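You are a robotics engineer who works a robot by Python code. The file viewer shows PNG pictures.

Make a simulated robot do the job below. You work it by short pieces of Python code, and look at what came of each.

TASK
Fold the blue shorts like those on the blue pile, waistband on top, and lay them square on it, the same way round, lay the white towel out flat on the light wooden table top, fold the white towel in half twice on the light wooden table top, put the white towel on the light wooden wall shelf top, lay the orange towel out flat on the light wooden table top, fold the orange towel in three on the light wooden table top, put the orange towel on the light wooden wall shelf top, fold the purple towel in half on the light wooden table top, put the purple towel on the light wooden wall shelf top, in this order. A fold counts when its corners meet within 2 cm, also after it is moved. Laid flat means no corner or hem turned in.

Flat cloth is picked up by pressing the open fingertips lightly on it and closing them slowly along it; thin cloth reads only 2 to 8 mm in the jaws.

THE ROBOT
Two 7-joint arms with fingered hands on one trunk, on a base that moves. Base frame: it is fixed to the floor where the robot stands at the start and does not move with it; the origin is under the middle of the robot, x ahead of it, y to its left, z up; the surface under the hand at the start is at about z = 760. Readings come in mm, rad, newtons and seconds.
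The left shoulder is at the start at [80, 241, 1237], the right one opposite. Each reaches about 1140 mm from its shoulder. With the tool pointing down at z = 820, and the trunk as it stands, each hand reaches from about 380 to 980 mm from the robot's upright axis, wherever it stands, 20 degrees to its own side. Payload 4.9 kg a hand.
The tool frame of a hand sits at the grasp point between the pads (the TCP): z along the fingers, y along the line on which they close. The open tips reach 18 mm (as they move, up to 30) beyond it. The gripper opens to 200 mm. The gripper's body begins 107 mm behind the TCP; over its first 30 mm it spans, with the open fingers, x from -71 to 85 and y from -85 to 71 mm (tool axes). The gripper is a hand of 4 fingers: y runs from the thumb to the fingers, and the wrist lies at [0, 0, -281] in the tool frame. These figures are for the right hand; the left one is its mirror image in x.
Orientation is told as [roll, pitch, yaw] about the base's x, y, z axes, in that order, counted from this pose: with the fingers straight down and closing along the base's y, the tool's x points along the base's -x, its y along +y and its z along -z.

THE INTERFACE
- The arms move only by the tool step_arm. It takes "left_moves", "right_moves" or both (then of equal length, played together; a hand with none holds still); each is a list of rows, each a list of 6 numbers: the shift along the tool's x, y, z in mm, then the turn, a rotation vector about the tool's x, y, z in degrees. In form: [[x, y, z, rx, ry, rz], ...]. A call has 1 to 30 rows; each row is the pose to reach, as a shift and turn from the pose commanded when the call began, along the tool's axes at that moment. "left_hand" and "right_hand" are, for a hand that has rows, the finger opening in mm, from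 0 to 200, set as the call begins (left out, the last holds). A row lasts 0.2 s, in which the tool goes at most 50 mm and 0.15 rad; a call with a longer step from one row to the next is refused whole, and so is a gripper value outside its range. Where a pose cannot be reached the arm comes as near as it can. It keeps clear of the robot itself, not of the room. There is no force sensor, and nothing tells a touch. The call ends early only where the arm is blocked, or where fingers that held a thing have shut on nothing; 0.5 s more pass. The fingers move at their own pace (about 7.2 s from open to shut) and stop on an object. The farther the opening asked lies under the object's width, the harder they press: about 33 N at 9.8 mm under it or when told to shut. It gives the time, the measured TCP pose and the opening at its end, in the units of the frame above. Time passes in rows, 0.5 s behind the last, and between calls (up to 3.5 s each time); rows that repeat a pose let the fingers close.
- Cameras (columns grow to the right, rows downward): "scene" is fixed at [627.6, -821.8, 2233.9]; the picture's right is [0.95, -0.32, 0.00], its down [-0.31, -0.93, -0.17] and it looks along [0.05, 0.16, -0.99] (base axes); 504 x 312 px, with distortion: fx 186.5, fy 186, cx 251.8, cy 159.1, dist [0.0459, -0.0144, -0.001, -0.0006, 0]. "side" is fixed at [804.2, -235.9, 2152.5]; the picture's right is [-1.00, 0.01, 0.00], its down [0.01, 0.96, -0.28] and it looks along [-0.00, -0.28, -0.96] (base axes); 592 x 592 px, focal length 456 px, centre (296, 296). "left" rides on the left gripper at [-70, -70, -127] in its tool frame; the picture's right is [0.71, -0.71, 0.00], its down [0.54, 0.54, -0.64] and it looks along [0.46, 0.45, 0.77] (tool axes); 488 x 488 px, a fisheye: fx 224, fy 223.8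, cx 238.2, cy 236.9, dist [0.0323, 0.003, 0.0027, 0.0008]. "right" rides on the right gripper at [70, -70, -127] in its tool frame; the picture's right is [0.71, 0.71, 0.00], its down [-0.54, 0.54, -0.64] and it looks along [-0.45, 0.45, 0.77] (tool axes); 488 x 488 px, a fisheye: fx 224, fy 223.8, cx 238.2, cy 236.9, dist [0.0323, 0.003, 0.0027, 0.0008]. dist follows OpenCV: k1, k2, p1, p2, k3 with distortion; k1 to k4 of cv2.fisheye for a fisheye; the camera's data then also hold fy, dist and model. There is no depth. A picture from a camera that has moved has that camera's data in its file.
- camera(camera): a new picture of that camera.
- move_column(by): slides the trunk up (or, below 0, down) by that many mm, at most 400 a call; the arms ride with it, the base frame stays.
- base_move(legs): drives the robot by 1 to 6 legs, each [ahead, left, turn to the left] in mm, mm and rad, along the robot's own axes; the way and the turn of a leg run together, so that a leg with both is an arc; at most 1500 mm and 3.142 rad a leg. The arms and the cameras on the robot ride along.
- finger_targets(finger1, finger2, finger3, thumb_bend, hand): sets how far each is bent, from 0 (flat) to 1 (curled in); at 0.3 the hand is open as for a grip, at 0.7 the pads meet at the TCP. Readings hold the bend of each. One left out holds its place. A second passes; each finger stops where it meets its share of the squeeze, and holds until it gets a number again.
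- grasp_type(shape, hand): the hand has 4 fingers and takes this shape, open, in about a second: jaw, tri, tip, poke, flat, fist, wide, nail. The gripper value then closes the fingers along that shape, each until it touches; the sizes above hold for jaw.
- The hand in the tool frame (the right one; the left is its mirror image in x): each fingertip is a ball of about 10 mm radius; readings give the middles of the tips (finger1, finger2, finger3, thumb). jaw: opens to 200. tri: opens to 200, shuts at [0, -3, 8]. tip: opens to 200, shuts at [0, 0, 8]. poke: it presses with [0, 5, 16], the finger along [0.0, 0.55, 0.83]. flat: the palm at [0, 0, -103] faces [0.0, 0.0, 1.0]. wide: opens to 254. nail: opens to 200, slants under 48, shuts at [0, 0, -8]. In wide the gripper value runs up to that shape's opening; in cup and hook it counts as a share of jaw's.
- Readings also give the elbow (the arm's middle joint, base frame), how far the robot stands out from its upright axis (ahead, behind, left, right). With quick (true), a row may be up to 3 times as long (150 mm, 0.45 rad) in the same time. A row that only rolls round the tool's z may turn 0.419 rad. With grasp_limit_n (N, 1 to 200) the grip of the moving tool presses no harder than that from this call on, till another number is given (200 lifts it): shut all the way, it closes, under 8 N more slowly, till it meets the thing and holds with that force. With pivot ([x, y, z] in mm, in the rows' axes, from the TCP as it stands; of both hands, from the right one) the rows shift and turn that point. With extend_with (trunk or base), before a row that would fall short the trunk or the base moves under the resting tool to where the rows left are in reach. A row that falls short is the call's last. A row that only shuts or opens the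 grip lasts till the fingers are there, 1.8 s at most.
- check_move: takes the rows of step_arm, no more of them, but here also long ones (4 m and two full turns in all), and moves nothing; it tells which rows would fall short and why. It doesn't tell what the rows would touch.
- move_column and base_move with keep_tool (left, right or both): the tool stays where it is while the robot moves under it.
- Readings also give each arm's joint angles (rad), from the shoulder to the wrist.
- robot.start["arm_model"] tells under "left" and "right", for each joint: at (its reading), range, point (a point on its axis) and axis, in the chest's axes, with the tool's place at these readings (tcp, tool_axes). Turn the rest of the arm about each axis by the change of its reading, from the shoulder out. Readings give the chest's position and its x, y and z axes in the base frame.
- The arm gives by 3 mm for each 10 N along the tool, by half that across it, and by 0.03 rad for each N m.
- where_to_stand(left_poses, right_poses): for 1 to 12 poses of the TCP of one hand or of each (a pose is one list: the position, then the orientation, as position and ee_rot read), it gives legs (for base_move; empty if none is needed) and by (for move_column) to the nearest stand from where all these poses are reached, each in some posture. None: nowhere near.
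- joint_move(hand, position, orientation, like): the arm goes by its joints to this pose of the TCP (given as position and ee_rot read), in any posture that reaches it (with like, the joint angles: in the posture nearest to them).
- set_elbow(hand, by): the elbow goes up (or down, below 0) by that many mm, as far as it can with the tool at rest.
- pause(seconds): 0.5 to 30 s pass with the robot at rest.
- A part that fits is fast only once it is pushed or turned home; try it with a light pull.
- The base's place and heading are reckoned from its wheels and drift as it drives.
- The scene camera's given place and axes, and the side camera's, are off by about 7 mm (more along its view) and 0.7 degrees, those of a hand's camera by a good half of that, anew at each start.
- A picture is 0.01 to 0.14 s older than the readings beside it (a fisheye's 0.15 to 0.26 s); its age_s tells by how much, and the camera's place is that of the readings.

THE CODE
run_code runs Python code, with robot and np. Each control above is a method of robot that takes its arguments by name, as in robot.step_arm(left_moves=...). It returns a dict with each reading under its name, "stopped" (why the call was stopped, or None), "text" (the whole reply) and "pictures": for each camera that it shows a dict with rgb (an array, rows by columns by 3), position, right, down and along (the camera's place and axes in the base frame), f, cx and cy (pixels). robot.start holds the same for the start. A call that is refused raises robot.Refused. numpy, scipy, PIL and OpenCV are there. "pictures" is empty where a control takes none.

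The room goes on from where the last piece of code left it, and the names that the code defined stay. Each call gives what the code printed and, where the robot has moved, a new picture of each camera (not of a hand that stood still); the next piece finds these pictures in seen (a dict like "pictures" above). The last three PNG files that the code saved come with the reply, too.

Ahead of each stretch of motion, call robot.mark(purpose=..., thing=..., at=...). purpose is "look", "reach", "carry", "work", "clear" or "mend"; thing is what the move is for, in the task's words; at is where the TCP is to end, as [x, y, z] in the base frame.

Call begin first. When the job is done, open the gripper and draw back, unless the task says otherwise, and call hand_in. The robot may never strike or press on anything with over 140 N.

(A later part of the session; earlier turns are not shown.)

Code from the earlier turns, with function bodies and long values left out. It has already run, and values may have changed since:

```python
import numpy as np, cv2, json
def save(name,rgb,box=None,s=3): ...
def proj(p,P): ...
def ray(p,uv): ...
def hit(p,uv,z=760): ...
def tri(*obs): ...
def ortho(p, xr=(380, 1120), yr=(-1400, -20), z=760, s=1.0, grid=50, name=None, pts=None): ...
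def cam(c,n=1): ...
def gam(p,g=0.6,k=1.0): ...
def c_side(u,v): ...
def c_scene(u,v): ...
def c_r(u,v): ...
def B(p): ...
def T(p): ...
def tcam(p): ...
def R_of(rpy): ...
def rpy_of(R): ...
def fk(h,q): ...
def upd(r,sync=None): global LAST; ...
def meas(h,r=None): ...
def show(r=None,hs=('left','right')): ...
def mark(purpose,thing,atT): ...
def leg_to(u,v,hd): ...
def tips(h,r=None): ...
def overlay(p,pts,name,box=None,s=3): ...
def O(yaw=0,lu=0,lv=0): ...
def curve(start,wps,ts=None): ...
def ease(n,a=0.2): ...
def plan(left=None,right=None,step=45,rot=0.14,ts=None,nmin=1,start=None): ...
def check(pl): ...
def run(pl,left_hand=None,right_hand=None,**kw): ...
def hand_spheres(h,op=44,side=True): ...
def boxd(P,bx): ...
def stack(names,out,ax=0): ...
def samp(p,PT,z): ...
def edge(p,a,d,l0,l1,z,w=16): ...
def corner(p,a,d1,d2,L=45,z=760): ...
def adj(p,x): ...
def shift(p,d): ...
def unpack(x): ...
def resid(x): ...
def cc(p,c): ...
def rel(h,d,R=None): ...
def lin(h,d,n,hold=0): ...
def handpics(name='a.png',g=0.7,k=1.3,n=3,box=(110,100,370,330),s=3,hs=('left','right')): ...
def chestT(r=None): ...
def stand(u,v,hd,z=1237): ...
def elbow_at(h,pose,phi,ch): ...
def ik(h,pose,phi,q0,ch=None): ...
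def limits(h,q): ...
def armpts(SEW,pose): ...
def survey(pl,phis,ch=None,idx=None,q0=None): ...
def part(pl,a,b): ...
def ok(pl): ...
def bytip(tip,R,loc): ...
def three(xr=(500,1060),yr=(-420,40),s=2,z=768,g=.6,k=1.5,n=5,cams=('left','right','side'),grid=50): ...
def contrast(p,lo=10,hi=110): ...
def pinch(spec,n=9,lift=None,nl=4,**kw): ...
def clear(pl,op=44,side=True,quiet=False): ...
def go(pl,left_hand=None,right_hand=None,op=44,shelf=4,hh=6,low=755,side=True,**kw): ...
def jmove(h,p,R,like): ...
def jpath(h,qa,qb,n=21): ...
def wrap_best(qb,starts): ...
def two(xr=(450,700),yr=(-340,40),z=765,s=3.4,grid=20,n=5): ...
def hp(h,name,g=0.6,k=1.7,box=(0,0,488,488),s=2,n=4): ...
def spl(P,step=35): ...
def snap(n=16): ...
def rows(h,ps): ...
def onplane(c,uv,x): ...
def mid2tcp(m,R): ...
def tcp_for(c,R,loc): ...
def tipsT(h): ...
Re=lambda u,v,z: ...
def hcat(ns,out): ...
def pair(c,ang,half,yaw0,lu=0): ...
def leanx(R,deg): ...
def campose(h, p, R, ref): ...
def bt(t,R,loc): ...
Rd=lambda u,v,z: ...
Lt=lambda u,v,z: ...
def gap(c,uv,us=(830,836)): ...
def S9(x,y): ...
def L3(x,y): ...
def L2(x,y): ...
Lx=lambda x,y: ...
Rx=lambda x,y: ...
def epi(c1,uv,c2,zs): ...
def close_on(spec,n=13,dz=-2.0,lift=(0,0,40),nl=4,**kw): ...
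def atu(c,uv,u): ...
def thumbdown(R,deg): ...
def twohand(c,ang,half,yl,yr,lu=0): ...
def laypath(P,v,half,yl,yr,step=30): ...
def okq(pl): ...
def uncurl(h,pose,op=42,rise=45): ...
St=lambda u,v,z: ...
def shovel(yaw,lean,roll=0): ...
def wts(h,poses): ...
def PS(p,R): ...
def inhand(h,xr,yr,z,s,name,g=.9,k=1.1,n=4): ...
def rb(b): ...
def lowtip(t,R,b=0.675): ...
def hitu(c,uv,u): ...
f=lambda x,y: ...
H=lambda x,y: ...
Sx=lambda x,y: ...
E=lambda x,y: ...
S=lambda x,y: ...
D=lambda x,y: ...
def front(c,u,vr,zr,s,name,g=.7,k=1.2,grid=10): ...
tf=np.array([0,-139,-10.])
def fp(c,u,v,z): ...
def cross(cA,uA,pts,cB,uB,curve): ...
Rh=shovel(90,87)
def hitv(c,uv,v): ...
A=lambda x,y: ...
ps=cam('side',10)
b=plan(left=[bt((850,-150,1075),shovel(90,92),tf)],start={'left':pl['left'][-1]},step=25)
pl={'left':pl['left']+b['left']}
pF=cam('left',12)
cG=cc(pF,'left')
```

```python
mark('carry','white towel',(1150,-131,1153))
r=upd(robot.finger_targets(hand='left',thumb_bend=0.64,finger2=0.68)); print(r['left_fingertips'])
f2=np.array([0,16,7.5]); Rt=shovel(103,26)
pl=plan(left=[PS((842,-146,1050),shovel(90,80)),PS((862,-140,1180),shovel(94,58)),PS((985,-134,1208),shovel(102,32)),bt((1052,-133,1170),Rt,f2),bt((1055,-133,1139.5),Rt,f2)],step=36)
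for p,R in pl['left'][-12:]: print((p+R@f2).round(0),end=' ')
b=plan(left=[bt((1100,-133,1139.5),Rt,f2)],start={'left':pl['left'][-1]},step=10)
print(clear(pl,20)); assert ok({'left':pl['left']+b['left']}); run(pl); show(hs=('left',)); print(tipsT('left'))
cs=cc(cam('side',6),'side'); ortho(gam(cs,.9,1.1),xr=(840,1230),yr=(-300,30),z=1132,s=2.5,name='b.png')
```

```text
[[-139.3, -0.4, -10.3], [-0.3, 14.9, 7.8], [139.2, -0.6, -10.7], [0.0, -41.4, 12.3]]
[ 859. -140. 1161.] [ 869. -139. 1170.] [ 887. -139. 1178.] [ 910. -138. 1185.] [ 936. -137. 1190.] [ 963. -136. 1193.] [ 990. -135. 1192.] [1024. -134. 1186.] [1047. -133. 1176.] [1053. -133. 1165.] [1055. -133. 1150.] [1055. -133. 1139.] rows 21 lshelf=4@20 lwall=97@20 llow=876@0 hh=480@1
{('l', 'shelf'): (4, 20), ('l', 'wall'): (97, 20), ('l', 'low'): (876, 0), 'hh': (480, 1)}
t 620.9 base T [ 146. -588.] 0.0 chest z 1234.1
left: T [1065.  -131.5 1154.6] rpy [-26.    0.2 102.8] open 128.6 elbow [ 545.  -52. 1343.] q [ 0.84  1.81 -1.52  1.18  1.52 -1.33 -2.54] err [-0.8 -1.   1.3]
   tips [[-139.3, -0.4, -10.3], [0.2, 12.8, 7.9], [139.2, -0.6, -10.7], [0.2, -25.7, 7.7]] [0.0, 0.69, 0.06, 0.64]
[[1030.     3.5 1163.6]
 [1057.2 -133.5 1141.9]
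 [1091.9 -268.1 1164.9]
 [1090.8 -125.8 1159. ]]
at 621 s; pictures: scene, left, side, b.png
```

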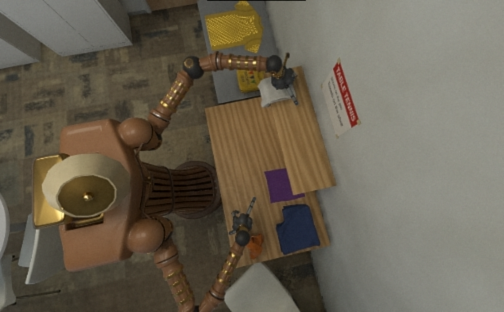

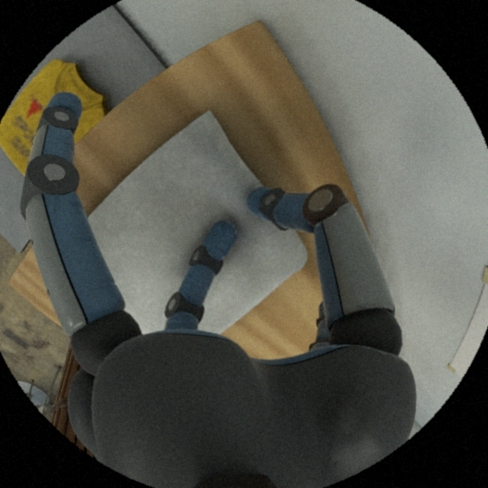

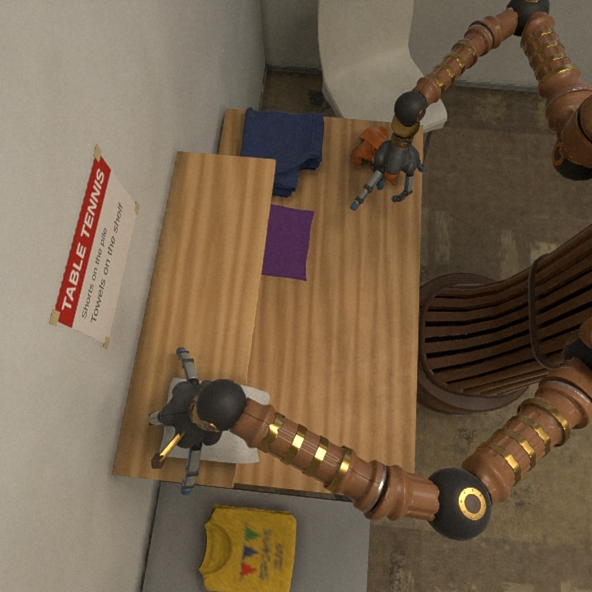

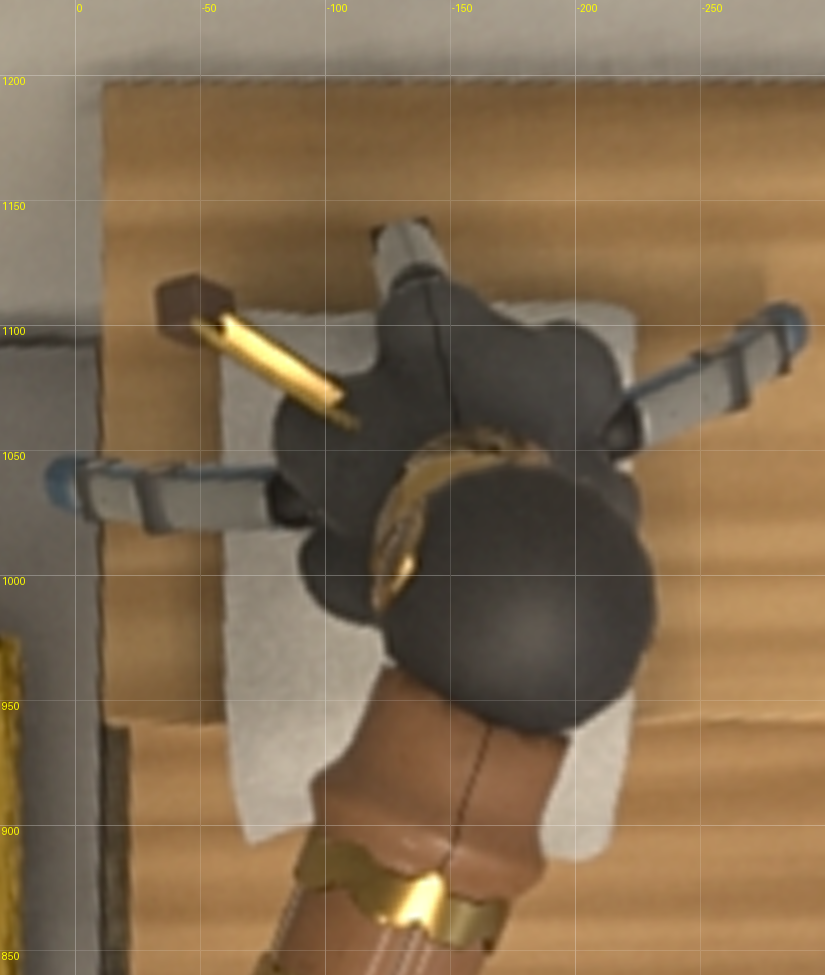

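```python
Rt2=shovel(102,33)
pl=plan(left=[bt((1138,-133,1139.8),Rt2,f2)],step=10)
print(clear(pl,40)); assert ok(pl); run(pl); show(hs=('left',)); print(tipsT('left'))
cs=cc(cam('side',6),'side'); ortho(gam(cs,.9,1.1),xr=(840,1230),yr=(-300,30),z=1132,s=2.5,name='b.png')
pF=cam('left',4); cG=cc(pF,'left'); save('a.png',gam(pF,.8,1.1)['rgb'],None,2)
```

```text
rows 10 lshelf=-1@9 lwall=11@9 llow=1123@9 hh=646@0
{('l', 'shelf'): (-1, 9), ('l', 'wall'): (11, 9), ('l', 'low'): (1123, 9), 'hh': (646, 0)}
t 623.4 base T [ 146. -588.] 0.0 chest z 1233.1
left: T [1146.5 -131.4 1156.5] rpy [-32.9  -0.2 102.1] open 128.6 elbow [ 588. -100. 1327.] q [ 0.69  1.78 -1.54  0.93  1.45 -1.21 -2.65] err [-0.6 -0.4  1.7]
   tips [[-139.3, -0.4, -10.3], [0.2, 12.8, 7.9], [139.2, -0.6, -10.7], [0.2, -25.7, 7.7]] [0.0, 0.69, 0.06, 0.64]
[[1112.2    3.6 1165.8]
 [1140.3 -132.9 1142.9]
 [1170.5 -268.7 1165.4]
 [1171.8 -126.2 1164. ]]
at 624 s; pictures: scene, left, side, b.png, a.png
```

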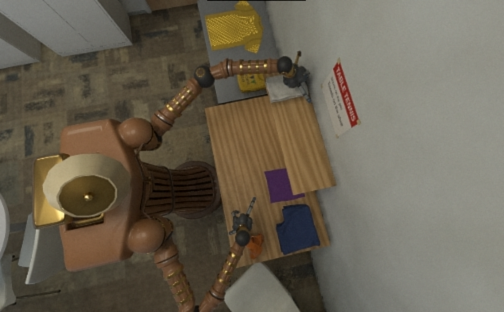

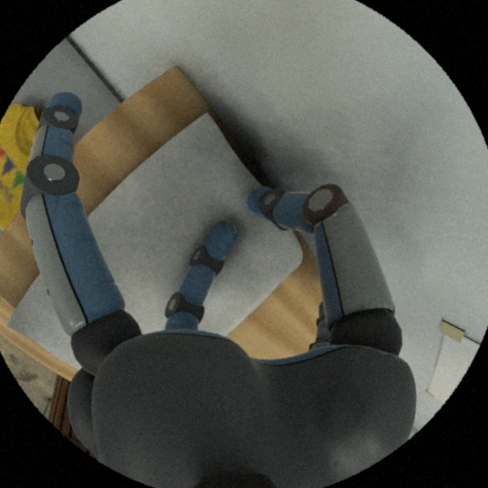

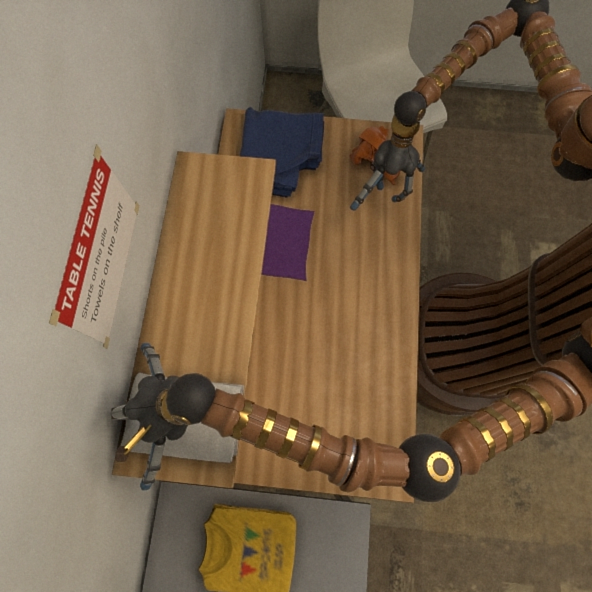

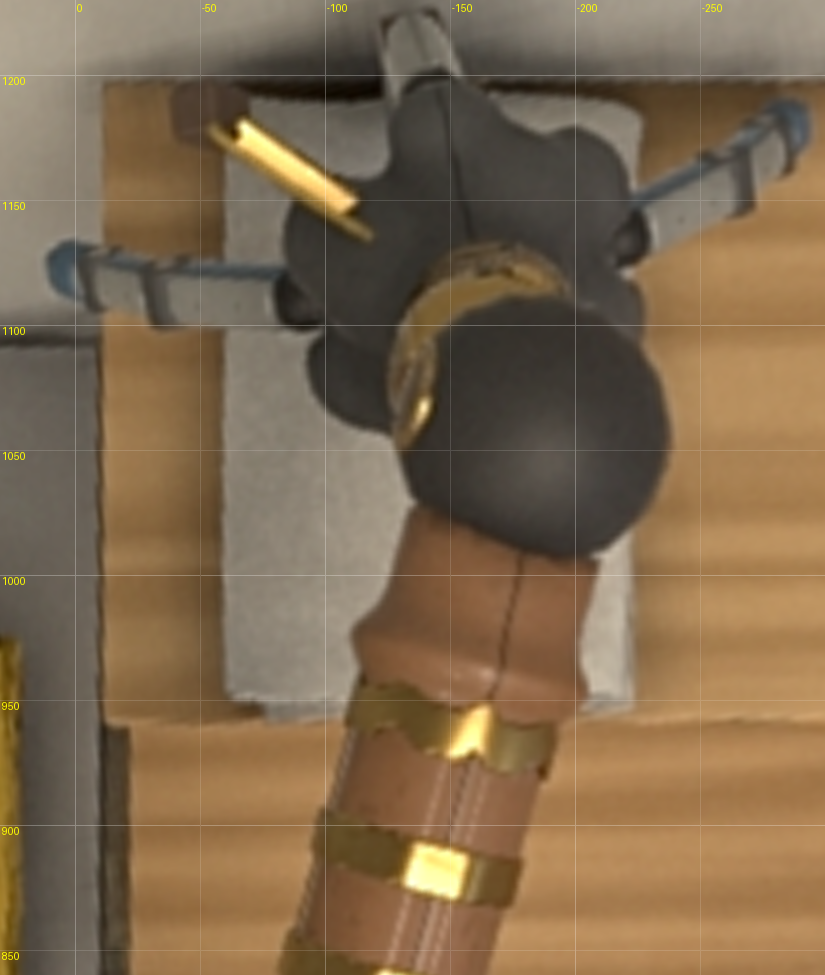

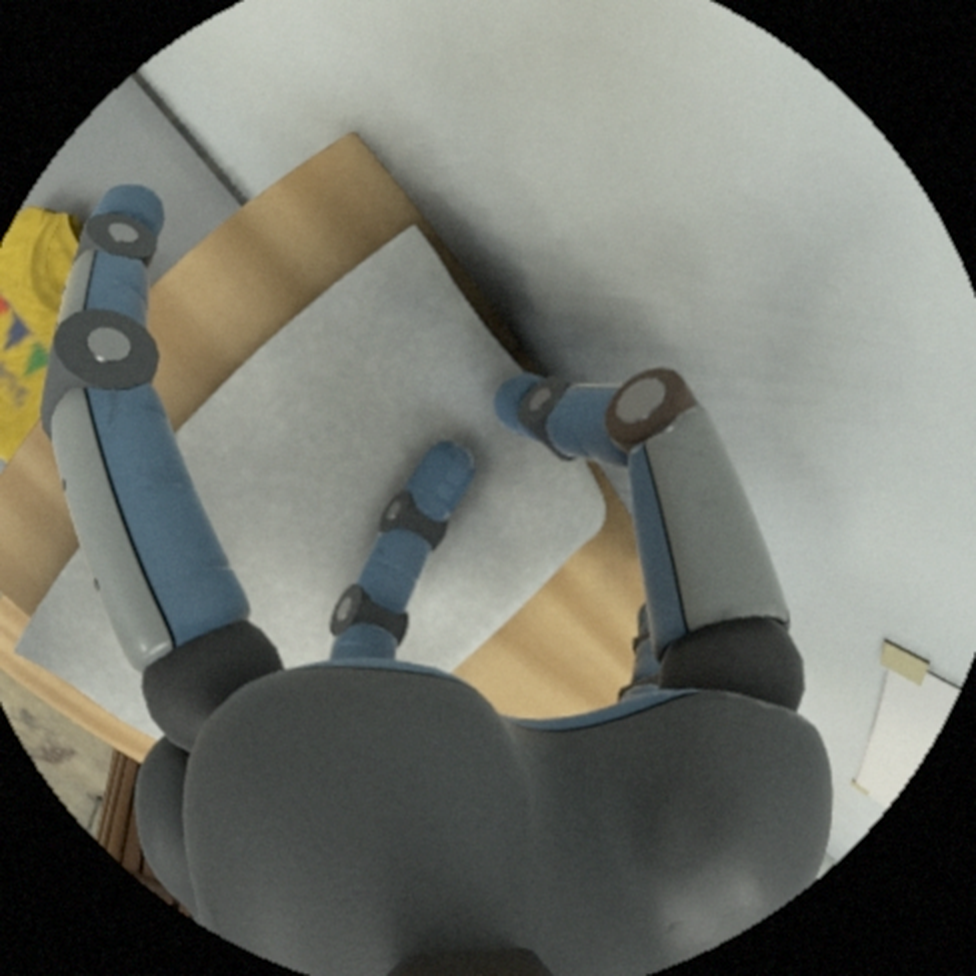

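```python
mark('clear','white towel',(880,-190,1095))
pl=plan(left=[bt((1133,-133,1170),Rt2,f2),PS((1040,-136,1215),shovel(98,40)),PS((915,-150,1205),shovel(92,56))],step=36)
assert ok(pl); run(pl)
pE=cam('left',12); cE=cc(pE,'left')
pl=plan(left=[PS((888,-170,1140),shovel(90,72)),PS((885,-182,1092),shovel(90,84))],step=36)
go(pl,op=20); show(hs=('left',))
pF=cam('left',12); cF=cc(pF,'left'); front(cF,945,(-240,-30),(1090,1180),6,'a.png')
ortho(gam(cE,.8,1.1),xr=(920,1020),yr=(-240,-30),z=1130,s=6,name='b.png',grid=10)
cs=cc(cam('side',12),'side'); ortho(gam(cs,.9,1.1),xr=(900,1230),yr=(-260,0),z=1132,s=3,name='c.png')
print(cE['position'],cF['position'])
```

```text
rows 5 lshelf=28@3 lwall=262@0 llow=1040@4 hh=479@4
t 627.6 base T [ 146. -588.] 0.0 chest z 1233.2
left: T [ 884.7 -182.5 1091.4] rpy [-84.2  -0.1  89.9] open 128.6 elbow [ 278.   75. 1089.] q [ 1.54  1.25 -1.71  2.3  -0.08 -0.79 -1.83] err [-0.3 -0.5 -0.6]
   tips [[-139.3, -0.4, -10.3], [0.2, 13.7, 8.4], [139.2, -0.6, -10.7], [0.2, -25.7, 7.7]] [0.0, 0.68, 0.06, 0.64]
[ 841.99441131  -80.25828566 1338.65953658] [ 760.2641674  -109.94044144 1176.11696136]
at 628 s; pictures: scene, left, side, a.png, b.png, c.png
```

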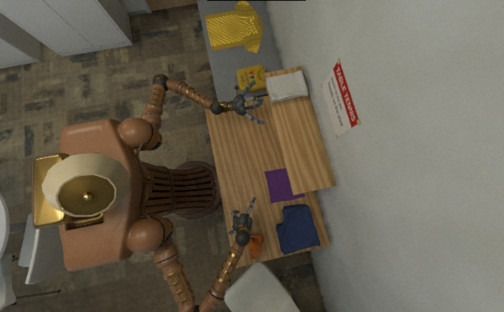

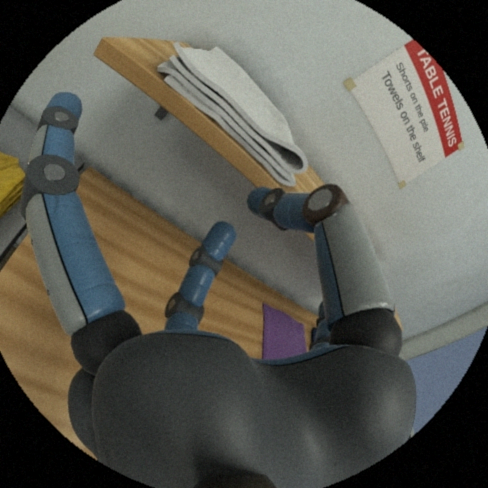

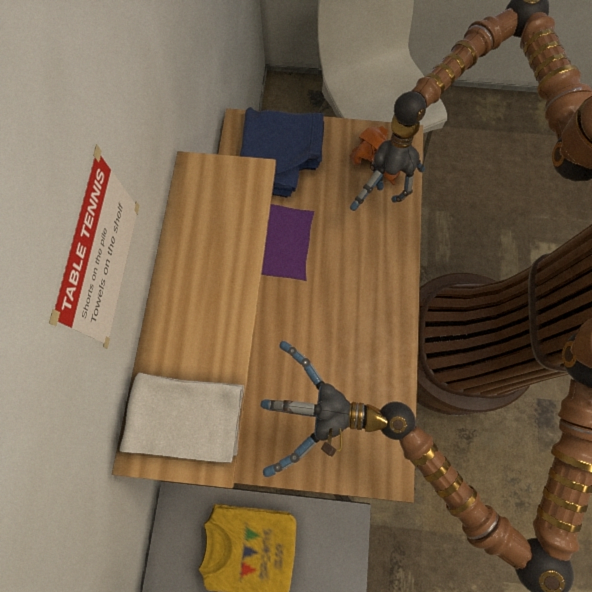

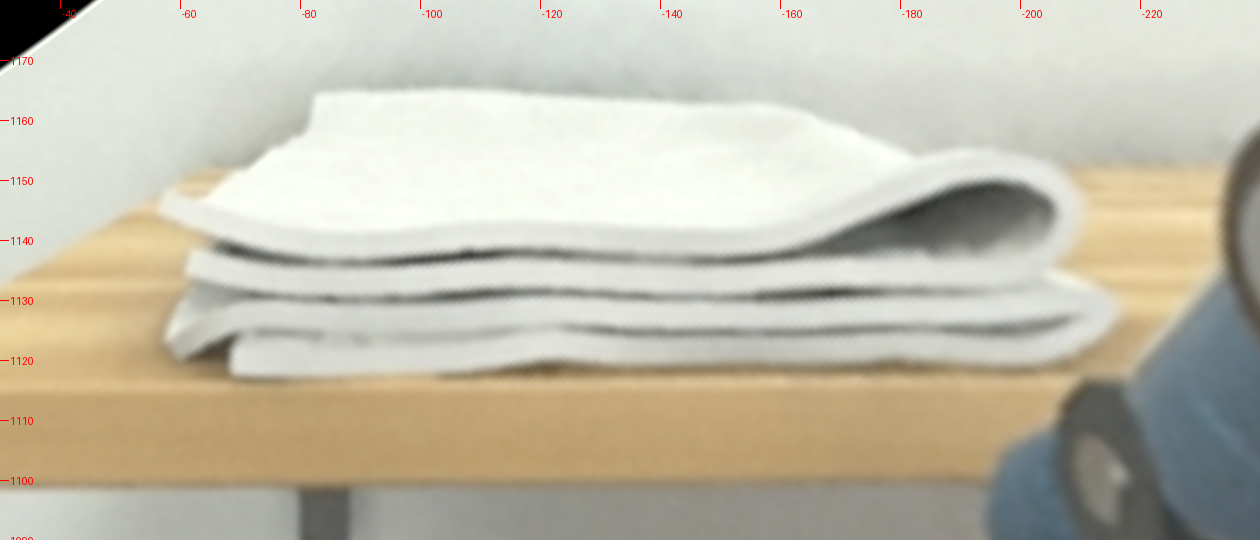

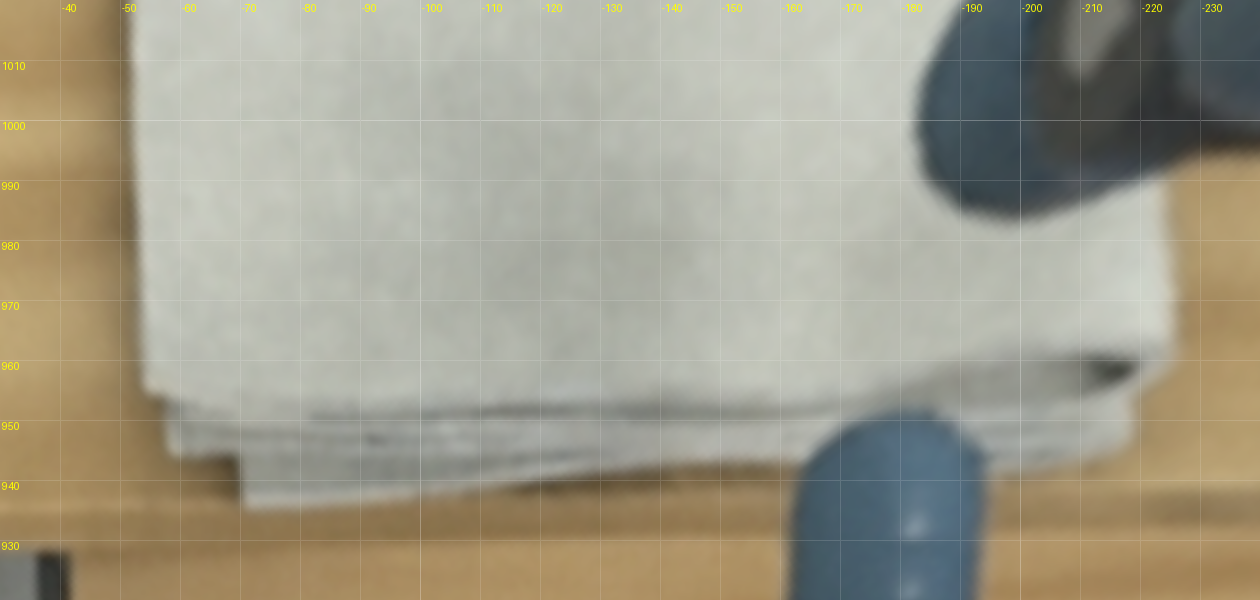

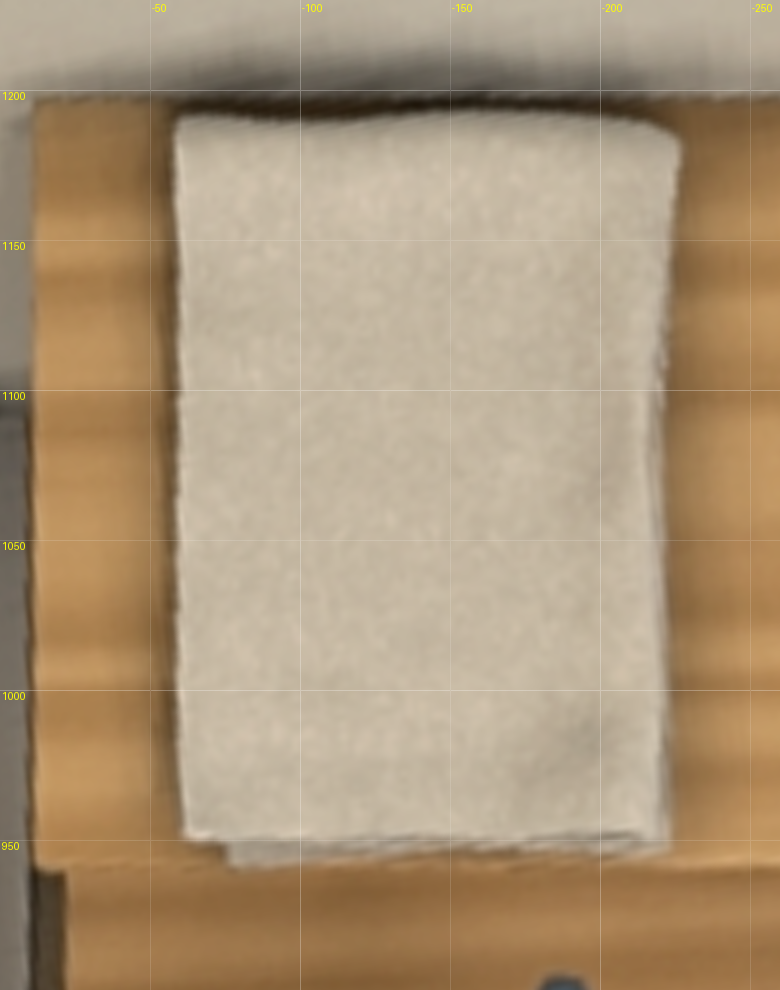

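```python
ps=cam('side',16); cs=cc(ps,'side'); pc=cam('scene',16); csn=cc(pc,'scene')
pr=cam('right',8); cr=cc(pr,'right')
save('a.png',gam(pr,.7,1.2)['rgb'],None,2)
ortho(gam(cs,.8,1.2),xr=(480,820),yr=(-1260,-920),z=775,s=3,name='b.png')
ortho(gam(csn,.8,1.2),xr=(480,820),yr=(-1260,-920),z=775,s=3,name='c.png')
print(cr['position'])
```

```text
[  623.83603202 -1005.11657402   986.58403044]
at 628 s; pictures: a.png, b.png, c.png
```

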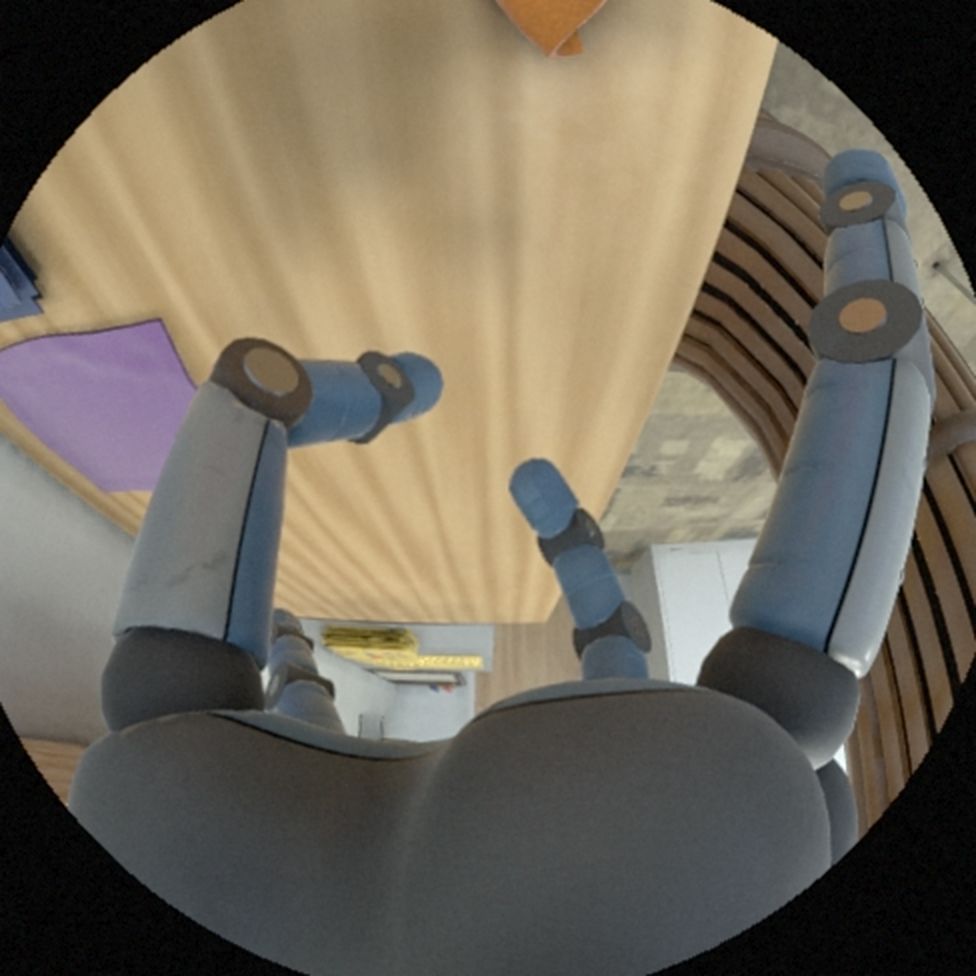

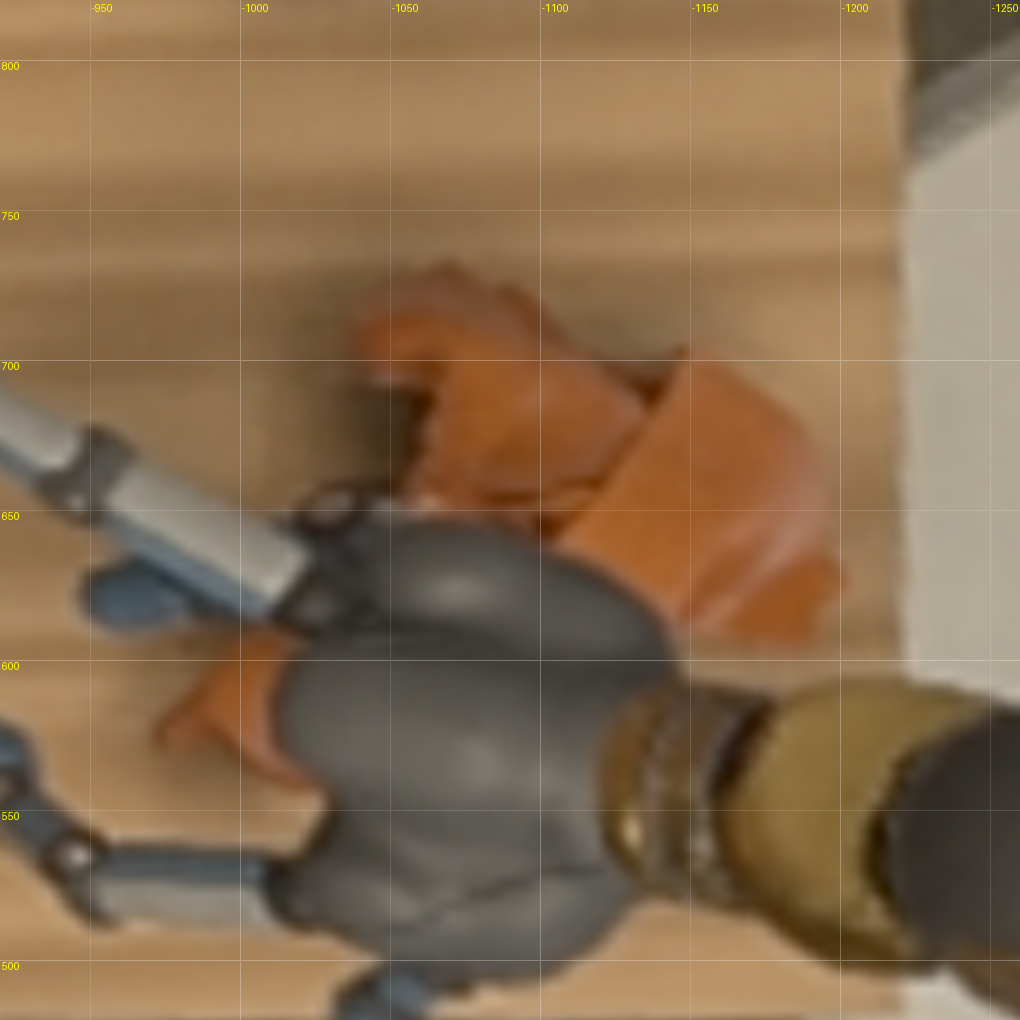

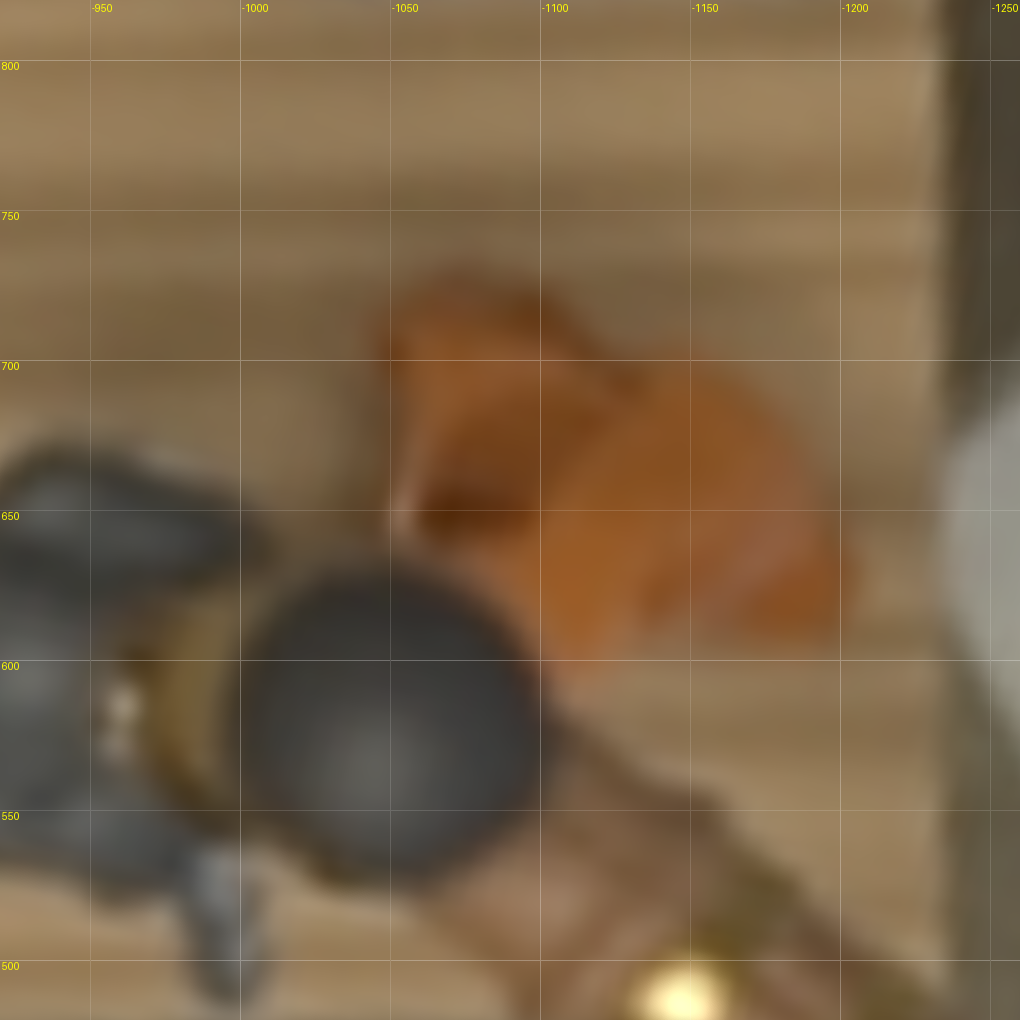

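```python
mark('reach','orange towel',(590,-1000,890))
pl=plan(right=[PS((612,-920,915),O(100,0,6)),PS((600,-965,912),O(160)),PS((592,-1000,895),O(212))],
        left=[PS((800,-260,1050),shovel(100,62)),PS((700,-370,985),shovel(120,28)),PS((630,-450,930),O(140))],step=36,rot=0.149)
go(pl,left_hand=56,right_hand=56,op=56); show()
pr=cam('right',8); crA=cc(pr,'right')
save('a.png',gam(pr,.7,1.2)['rgb'],None,2)
ortho(gam(crA,.7,1.2),xr=(480,820),yr=(-1260,-920),z=775,s=3,name='b.png')
```

```text
rows 25 lshelf=32@0 lwall=291@0 llow=912@24 rshelf=252@0 rwall=447@18 rlow=873@0 hh=356@21
t 633.6 base T [ 146. -588.] 0.0 chest z 1232.9
left: T [ 630.2 -449.8  930.3] rpy [ -0.1   0.1 140. ] open 54.7 elbow [ 549.  -41. 1185.] q [ 0.84  1.46 -1.57  2.34  1.49 -1.64 -0.78] err [0.2 0.2 0.3]
   tips [[-147.3, 0.1, -14.1], [0.1, 37.2, 7.9], [146.0, 0.1, -12.8], [0.1, -38.8, 8.0]] [0.0, 0.59, 0.0, 0.59]
right: T [ 591.2 -999.4  894.7] rpy [   0.2   -0.  -147.9] open 56.0 elbow [  293. -1270.  1285.] q [ 1.52  1.71 -1.8   2.37 -1.64  1.31 -1.28] err [-0.8  0.6 -0.3]
   tips [[145.4, 0.0, -12.9], [-0.7, 38.1, 7.5], [-146.1, 0.1, -12.4], [-0.8, -38.1, 7.7]] [0.0, 0.59, 0.0, 0.59]
at 634 s; pictures: scene, right, left, side, a.png, b.png
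```

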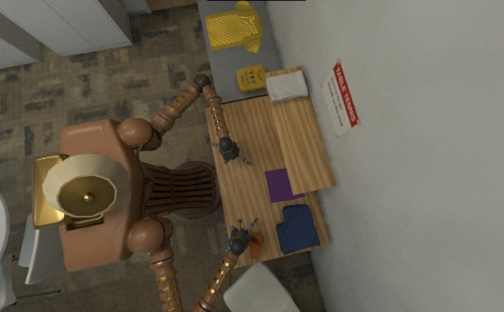

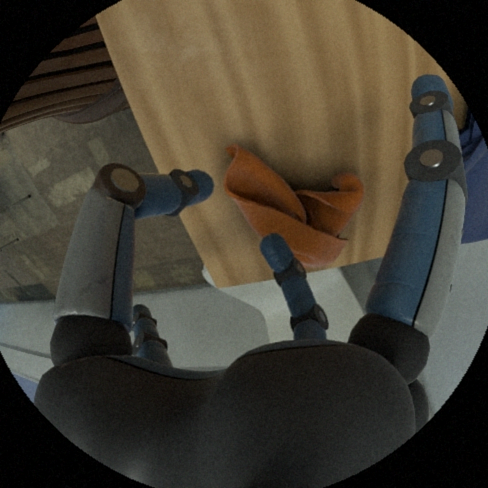

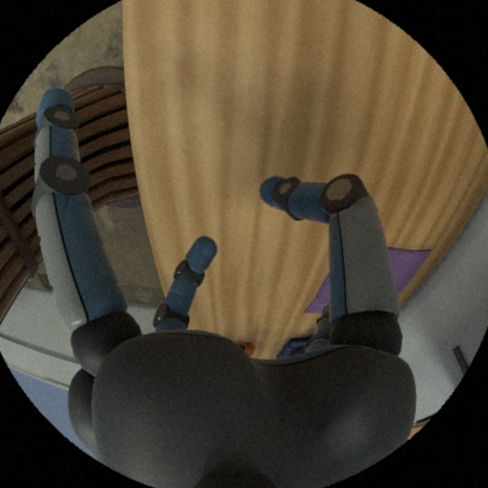

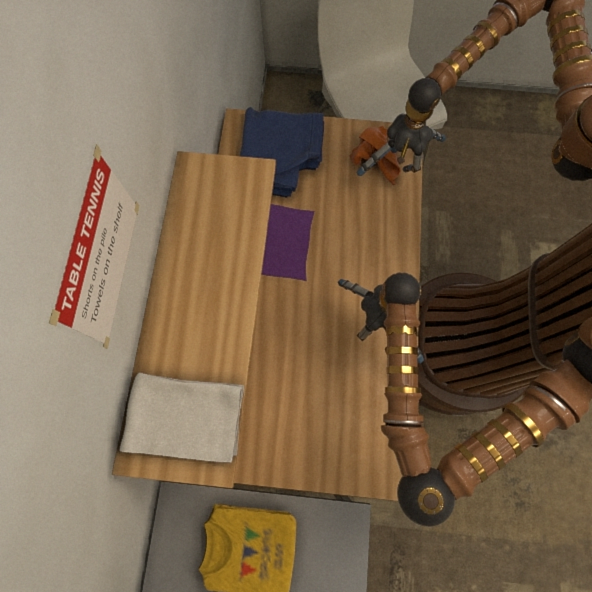

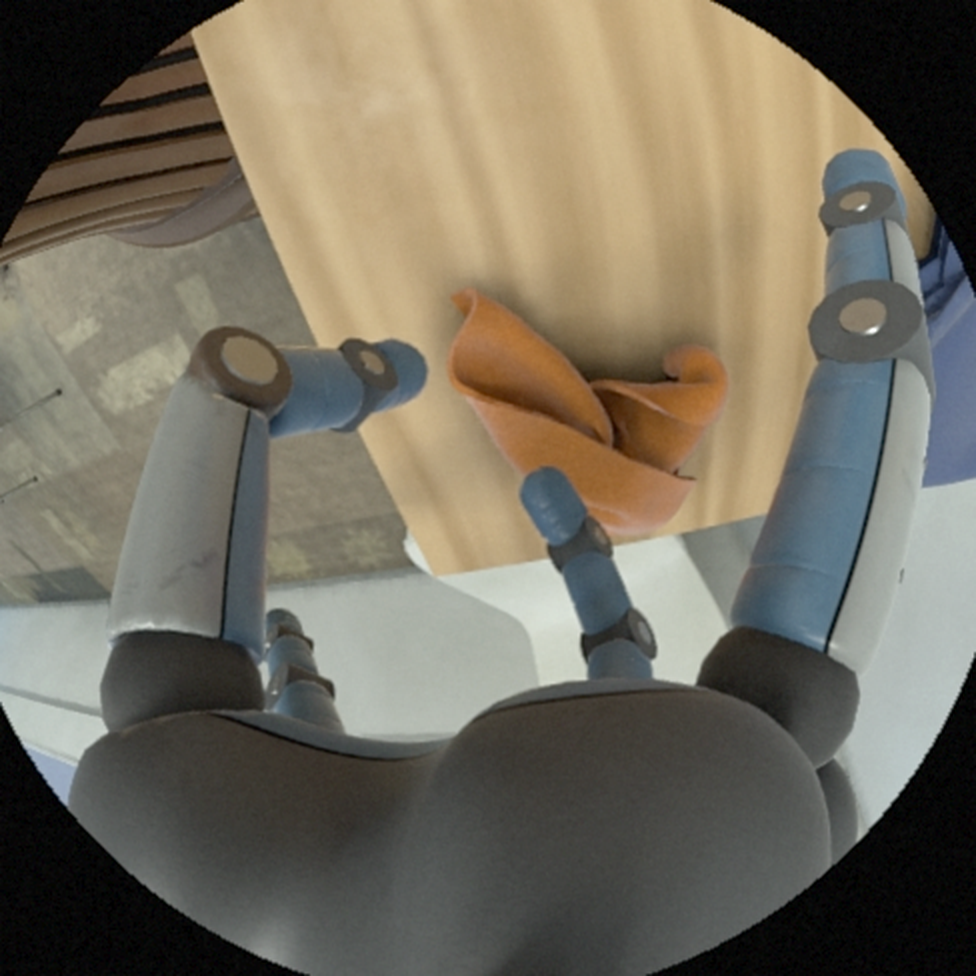

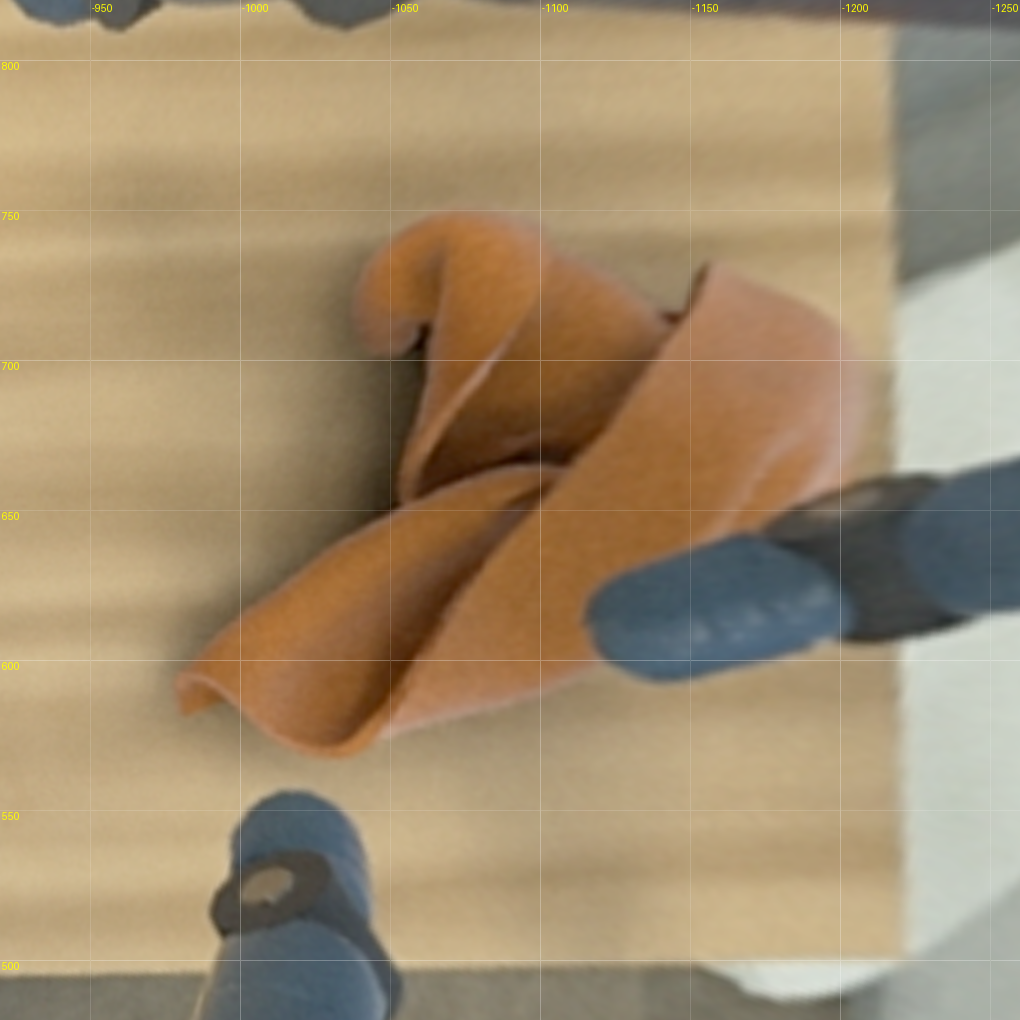

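```python
pr=cam('right',24); crA=cc(pr,'right')
save('a.png',gam(pr,.6,1.3)['rgb'],(215,135,375,275),7)
ps=cam('side',24); cs=cc(ps,'side'); save('b.png',gam(ps,.7,1.3)['rgb'],(345,115,410,190),13)
print(crA['position'])
```

```text
[ 612.98298002 -907.20081524 1019.4287283 ]
at 634 s; pictures: a.png, b.png
```

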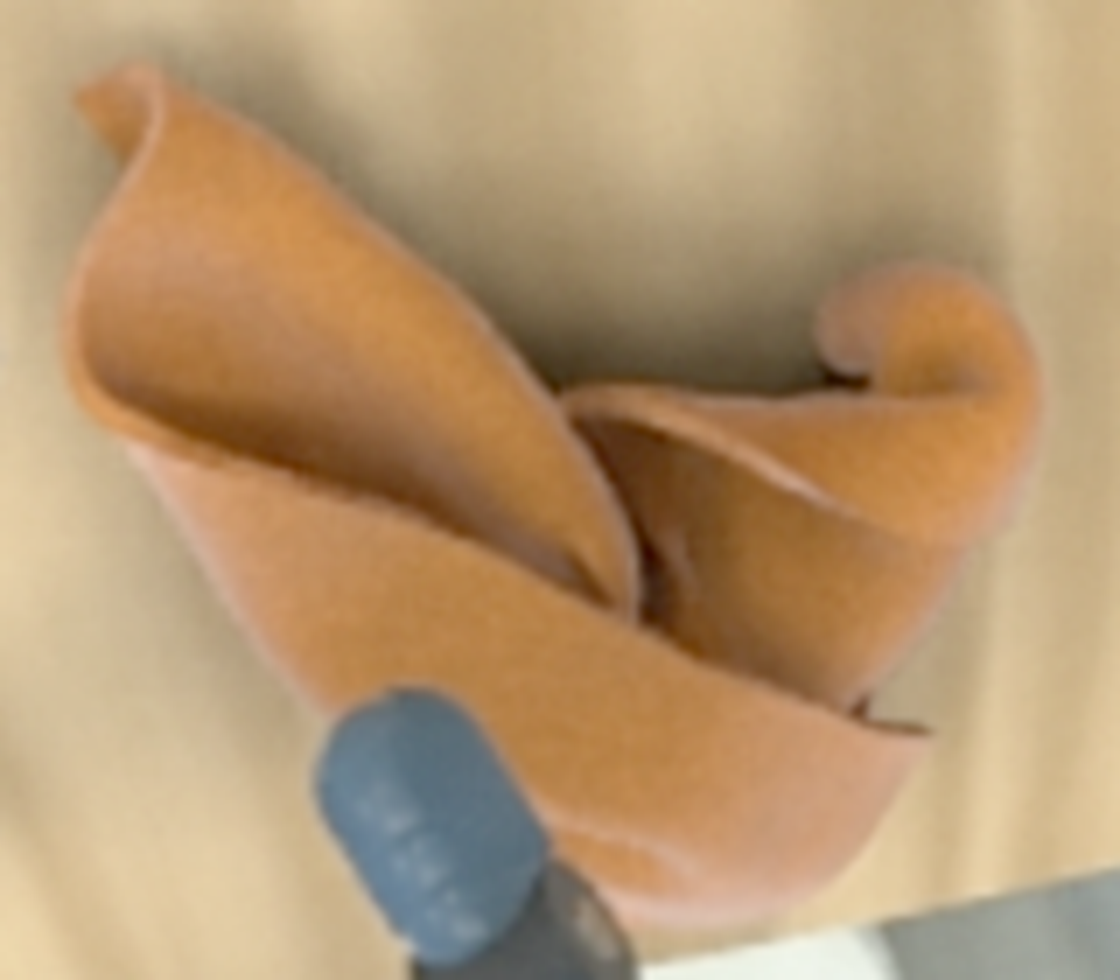

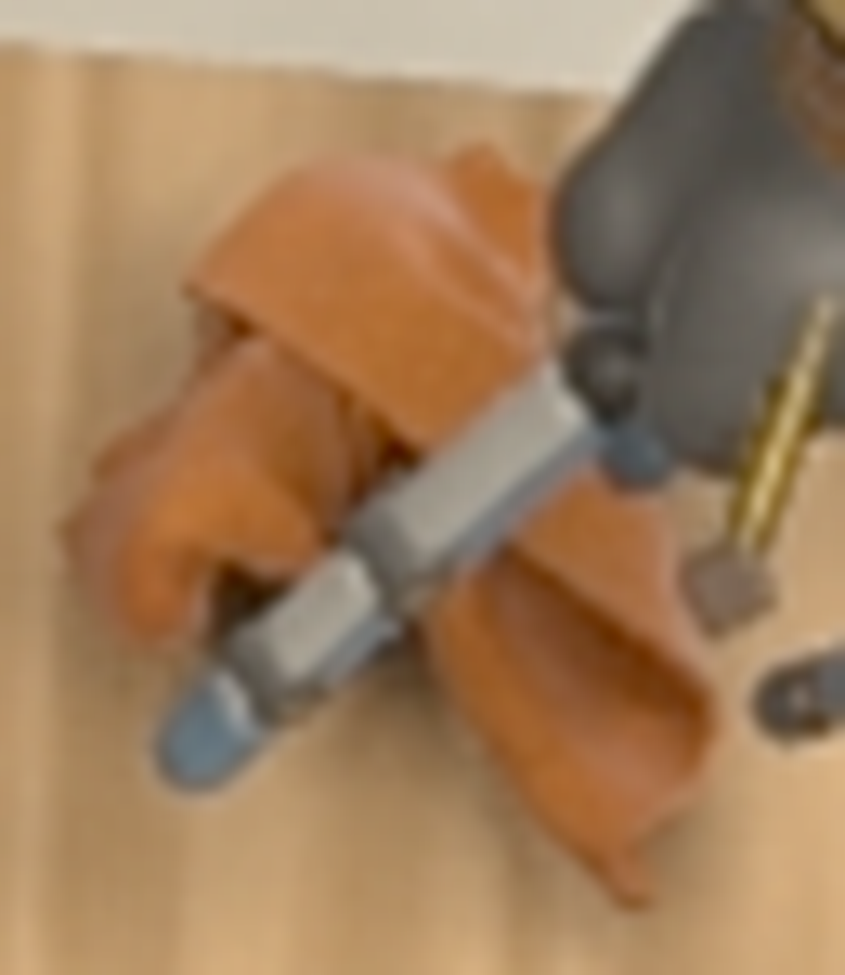

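```python
S=lambda x,y:(345+x/13,115+y/13); A=lambda x,y:(215+x/7,135+y/7)
t=tipsT('right'); print(t)
for i,xy in ((2,(197,750)),(0,(197,750)),(1,(635,455)),(3,(785,700))):
    print(i,(hit(cs,S(*xy),t[i][2])-t[i]).round(1))
clA=cc(cam('left',6),'left')
save('c.png',gam(ps,.7,1.3)['rgb'],(325,265,435,375),8)
tl=tipsT('left'); print(tl,[proj(cs,x).round(1) for x in tl])
print('C1',tri((crA,A(75,97)),(cs,S(650,900))))
print('C2',tri((crA,A(932,735)),(cs,S(188,290))))
print('C1 two hand views',tri((crA,A(75,97)),(cr,(291,26.5))))
print('arch two hand views',tri((crA,A(148,65)),(cr,(276,28))))
print('U',tri((crA,A(70,360)),(cs,S(712,735))))
```

```text
[[  714.4  -922.1   907.6]
 [  610.8 -1032.    887.3]
 [  467.4 -1077.    907.1]
 [  570.3  -967.5   886.9]]
2 [234.8 154.7  -0. ]
0 [-12.1   0.1  -0. ]
1 [-12.4   3.9   0. ]
3 [-11.2   4.    0. ]
[[ 517.3 -355.2  944.1]
 [ 606.4 -478.4  922.3]
 [ 741.9 -543.8  943.4]
 [ 655.3 -420.2  922.4]] [array([417.8, 358.5]), array([385. , 312.6]), array([339.1, 283.3]), array([366.3, 331.2])]
C1 (array([ 572.00254031, -988.30598773,  751.36930964]), [7.237102810039074, 7.237102810039083])
C2 (array([  706.60134849, -1104.57802724,   828.88974946]), [1.7039285546382805, 1.7039285546381246])
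C1 two hand views (array([ 581.00383654, -983.22097402,  772.37692482]), [0.8190300411831029, 0.8190300411831093])
arch two hand views (array([ 593.48143085, -980.68979772,  772.40269507]), [1.0265747002550647, 1.0265747002550614])
U (array([  555.83108437, -1044.91178537,   741.84404535]), [7.194524081851441, 7.194524081851454])
at 634 s; pictures: c.png
```

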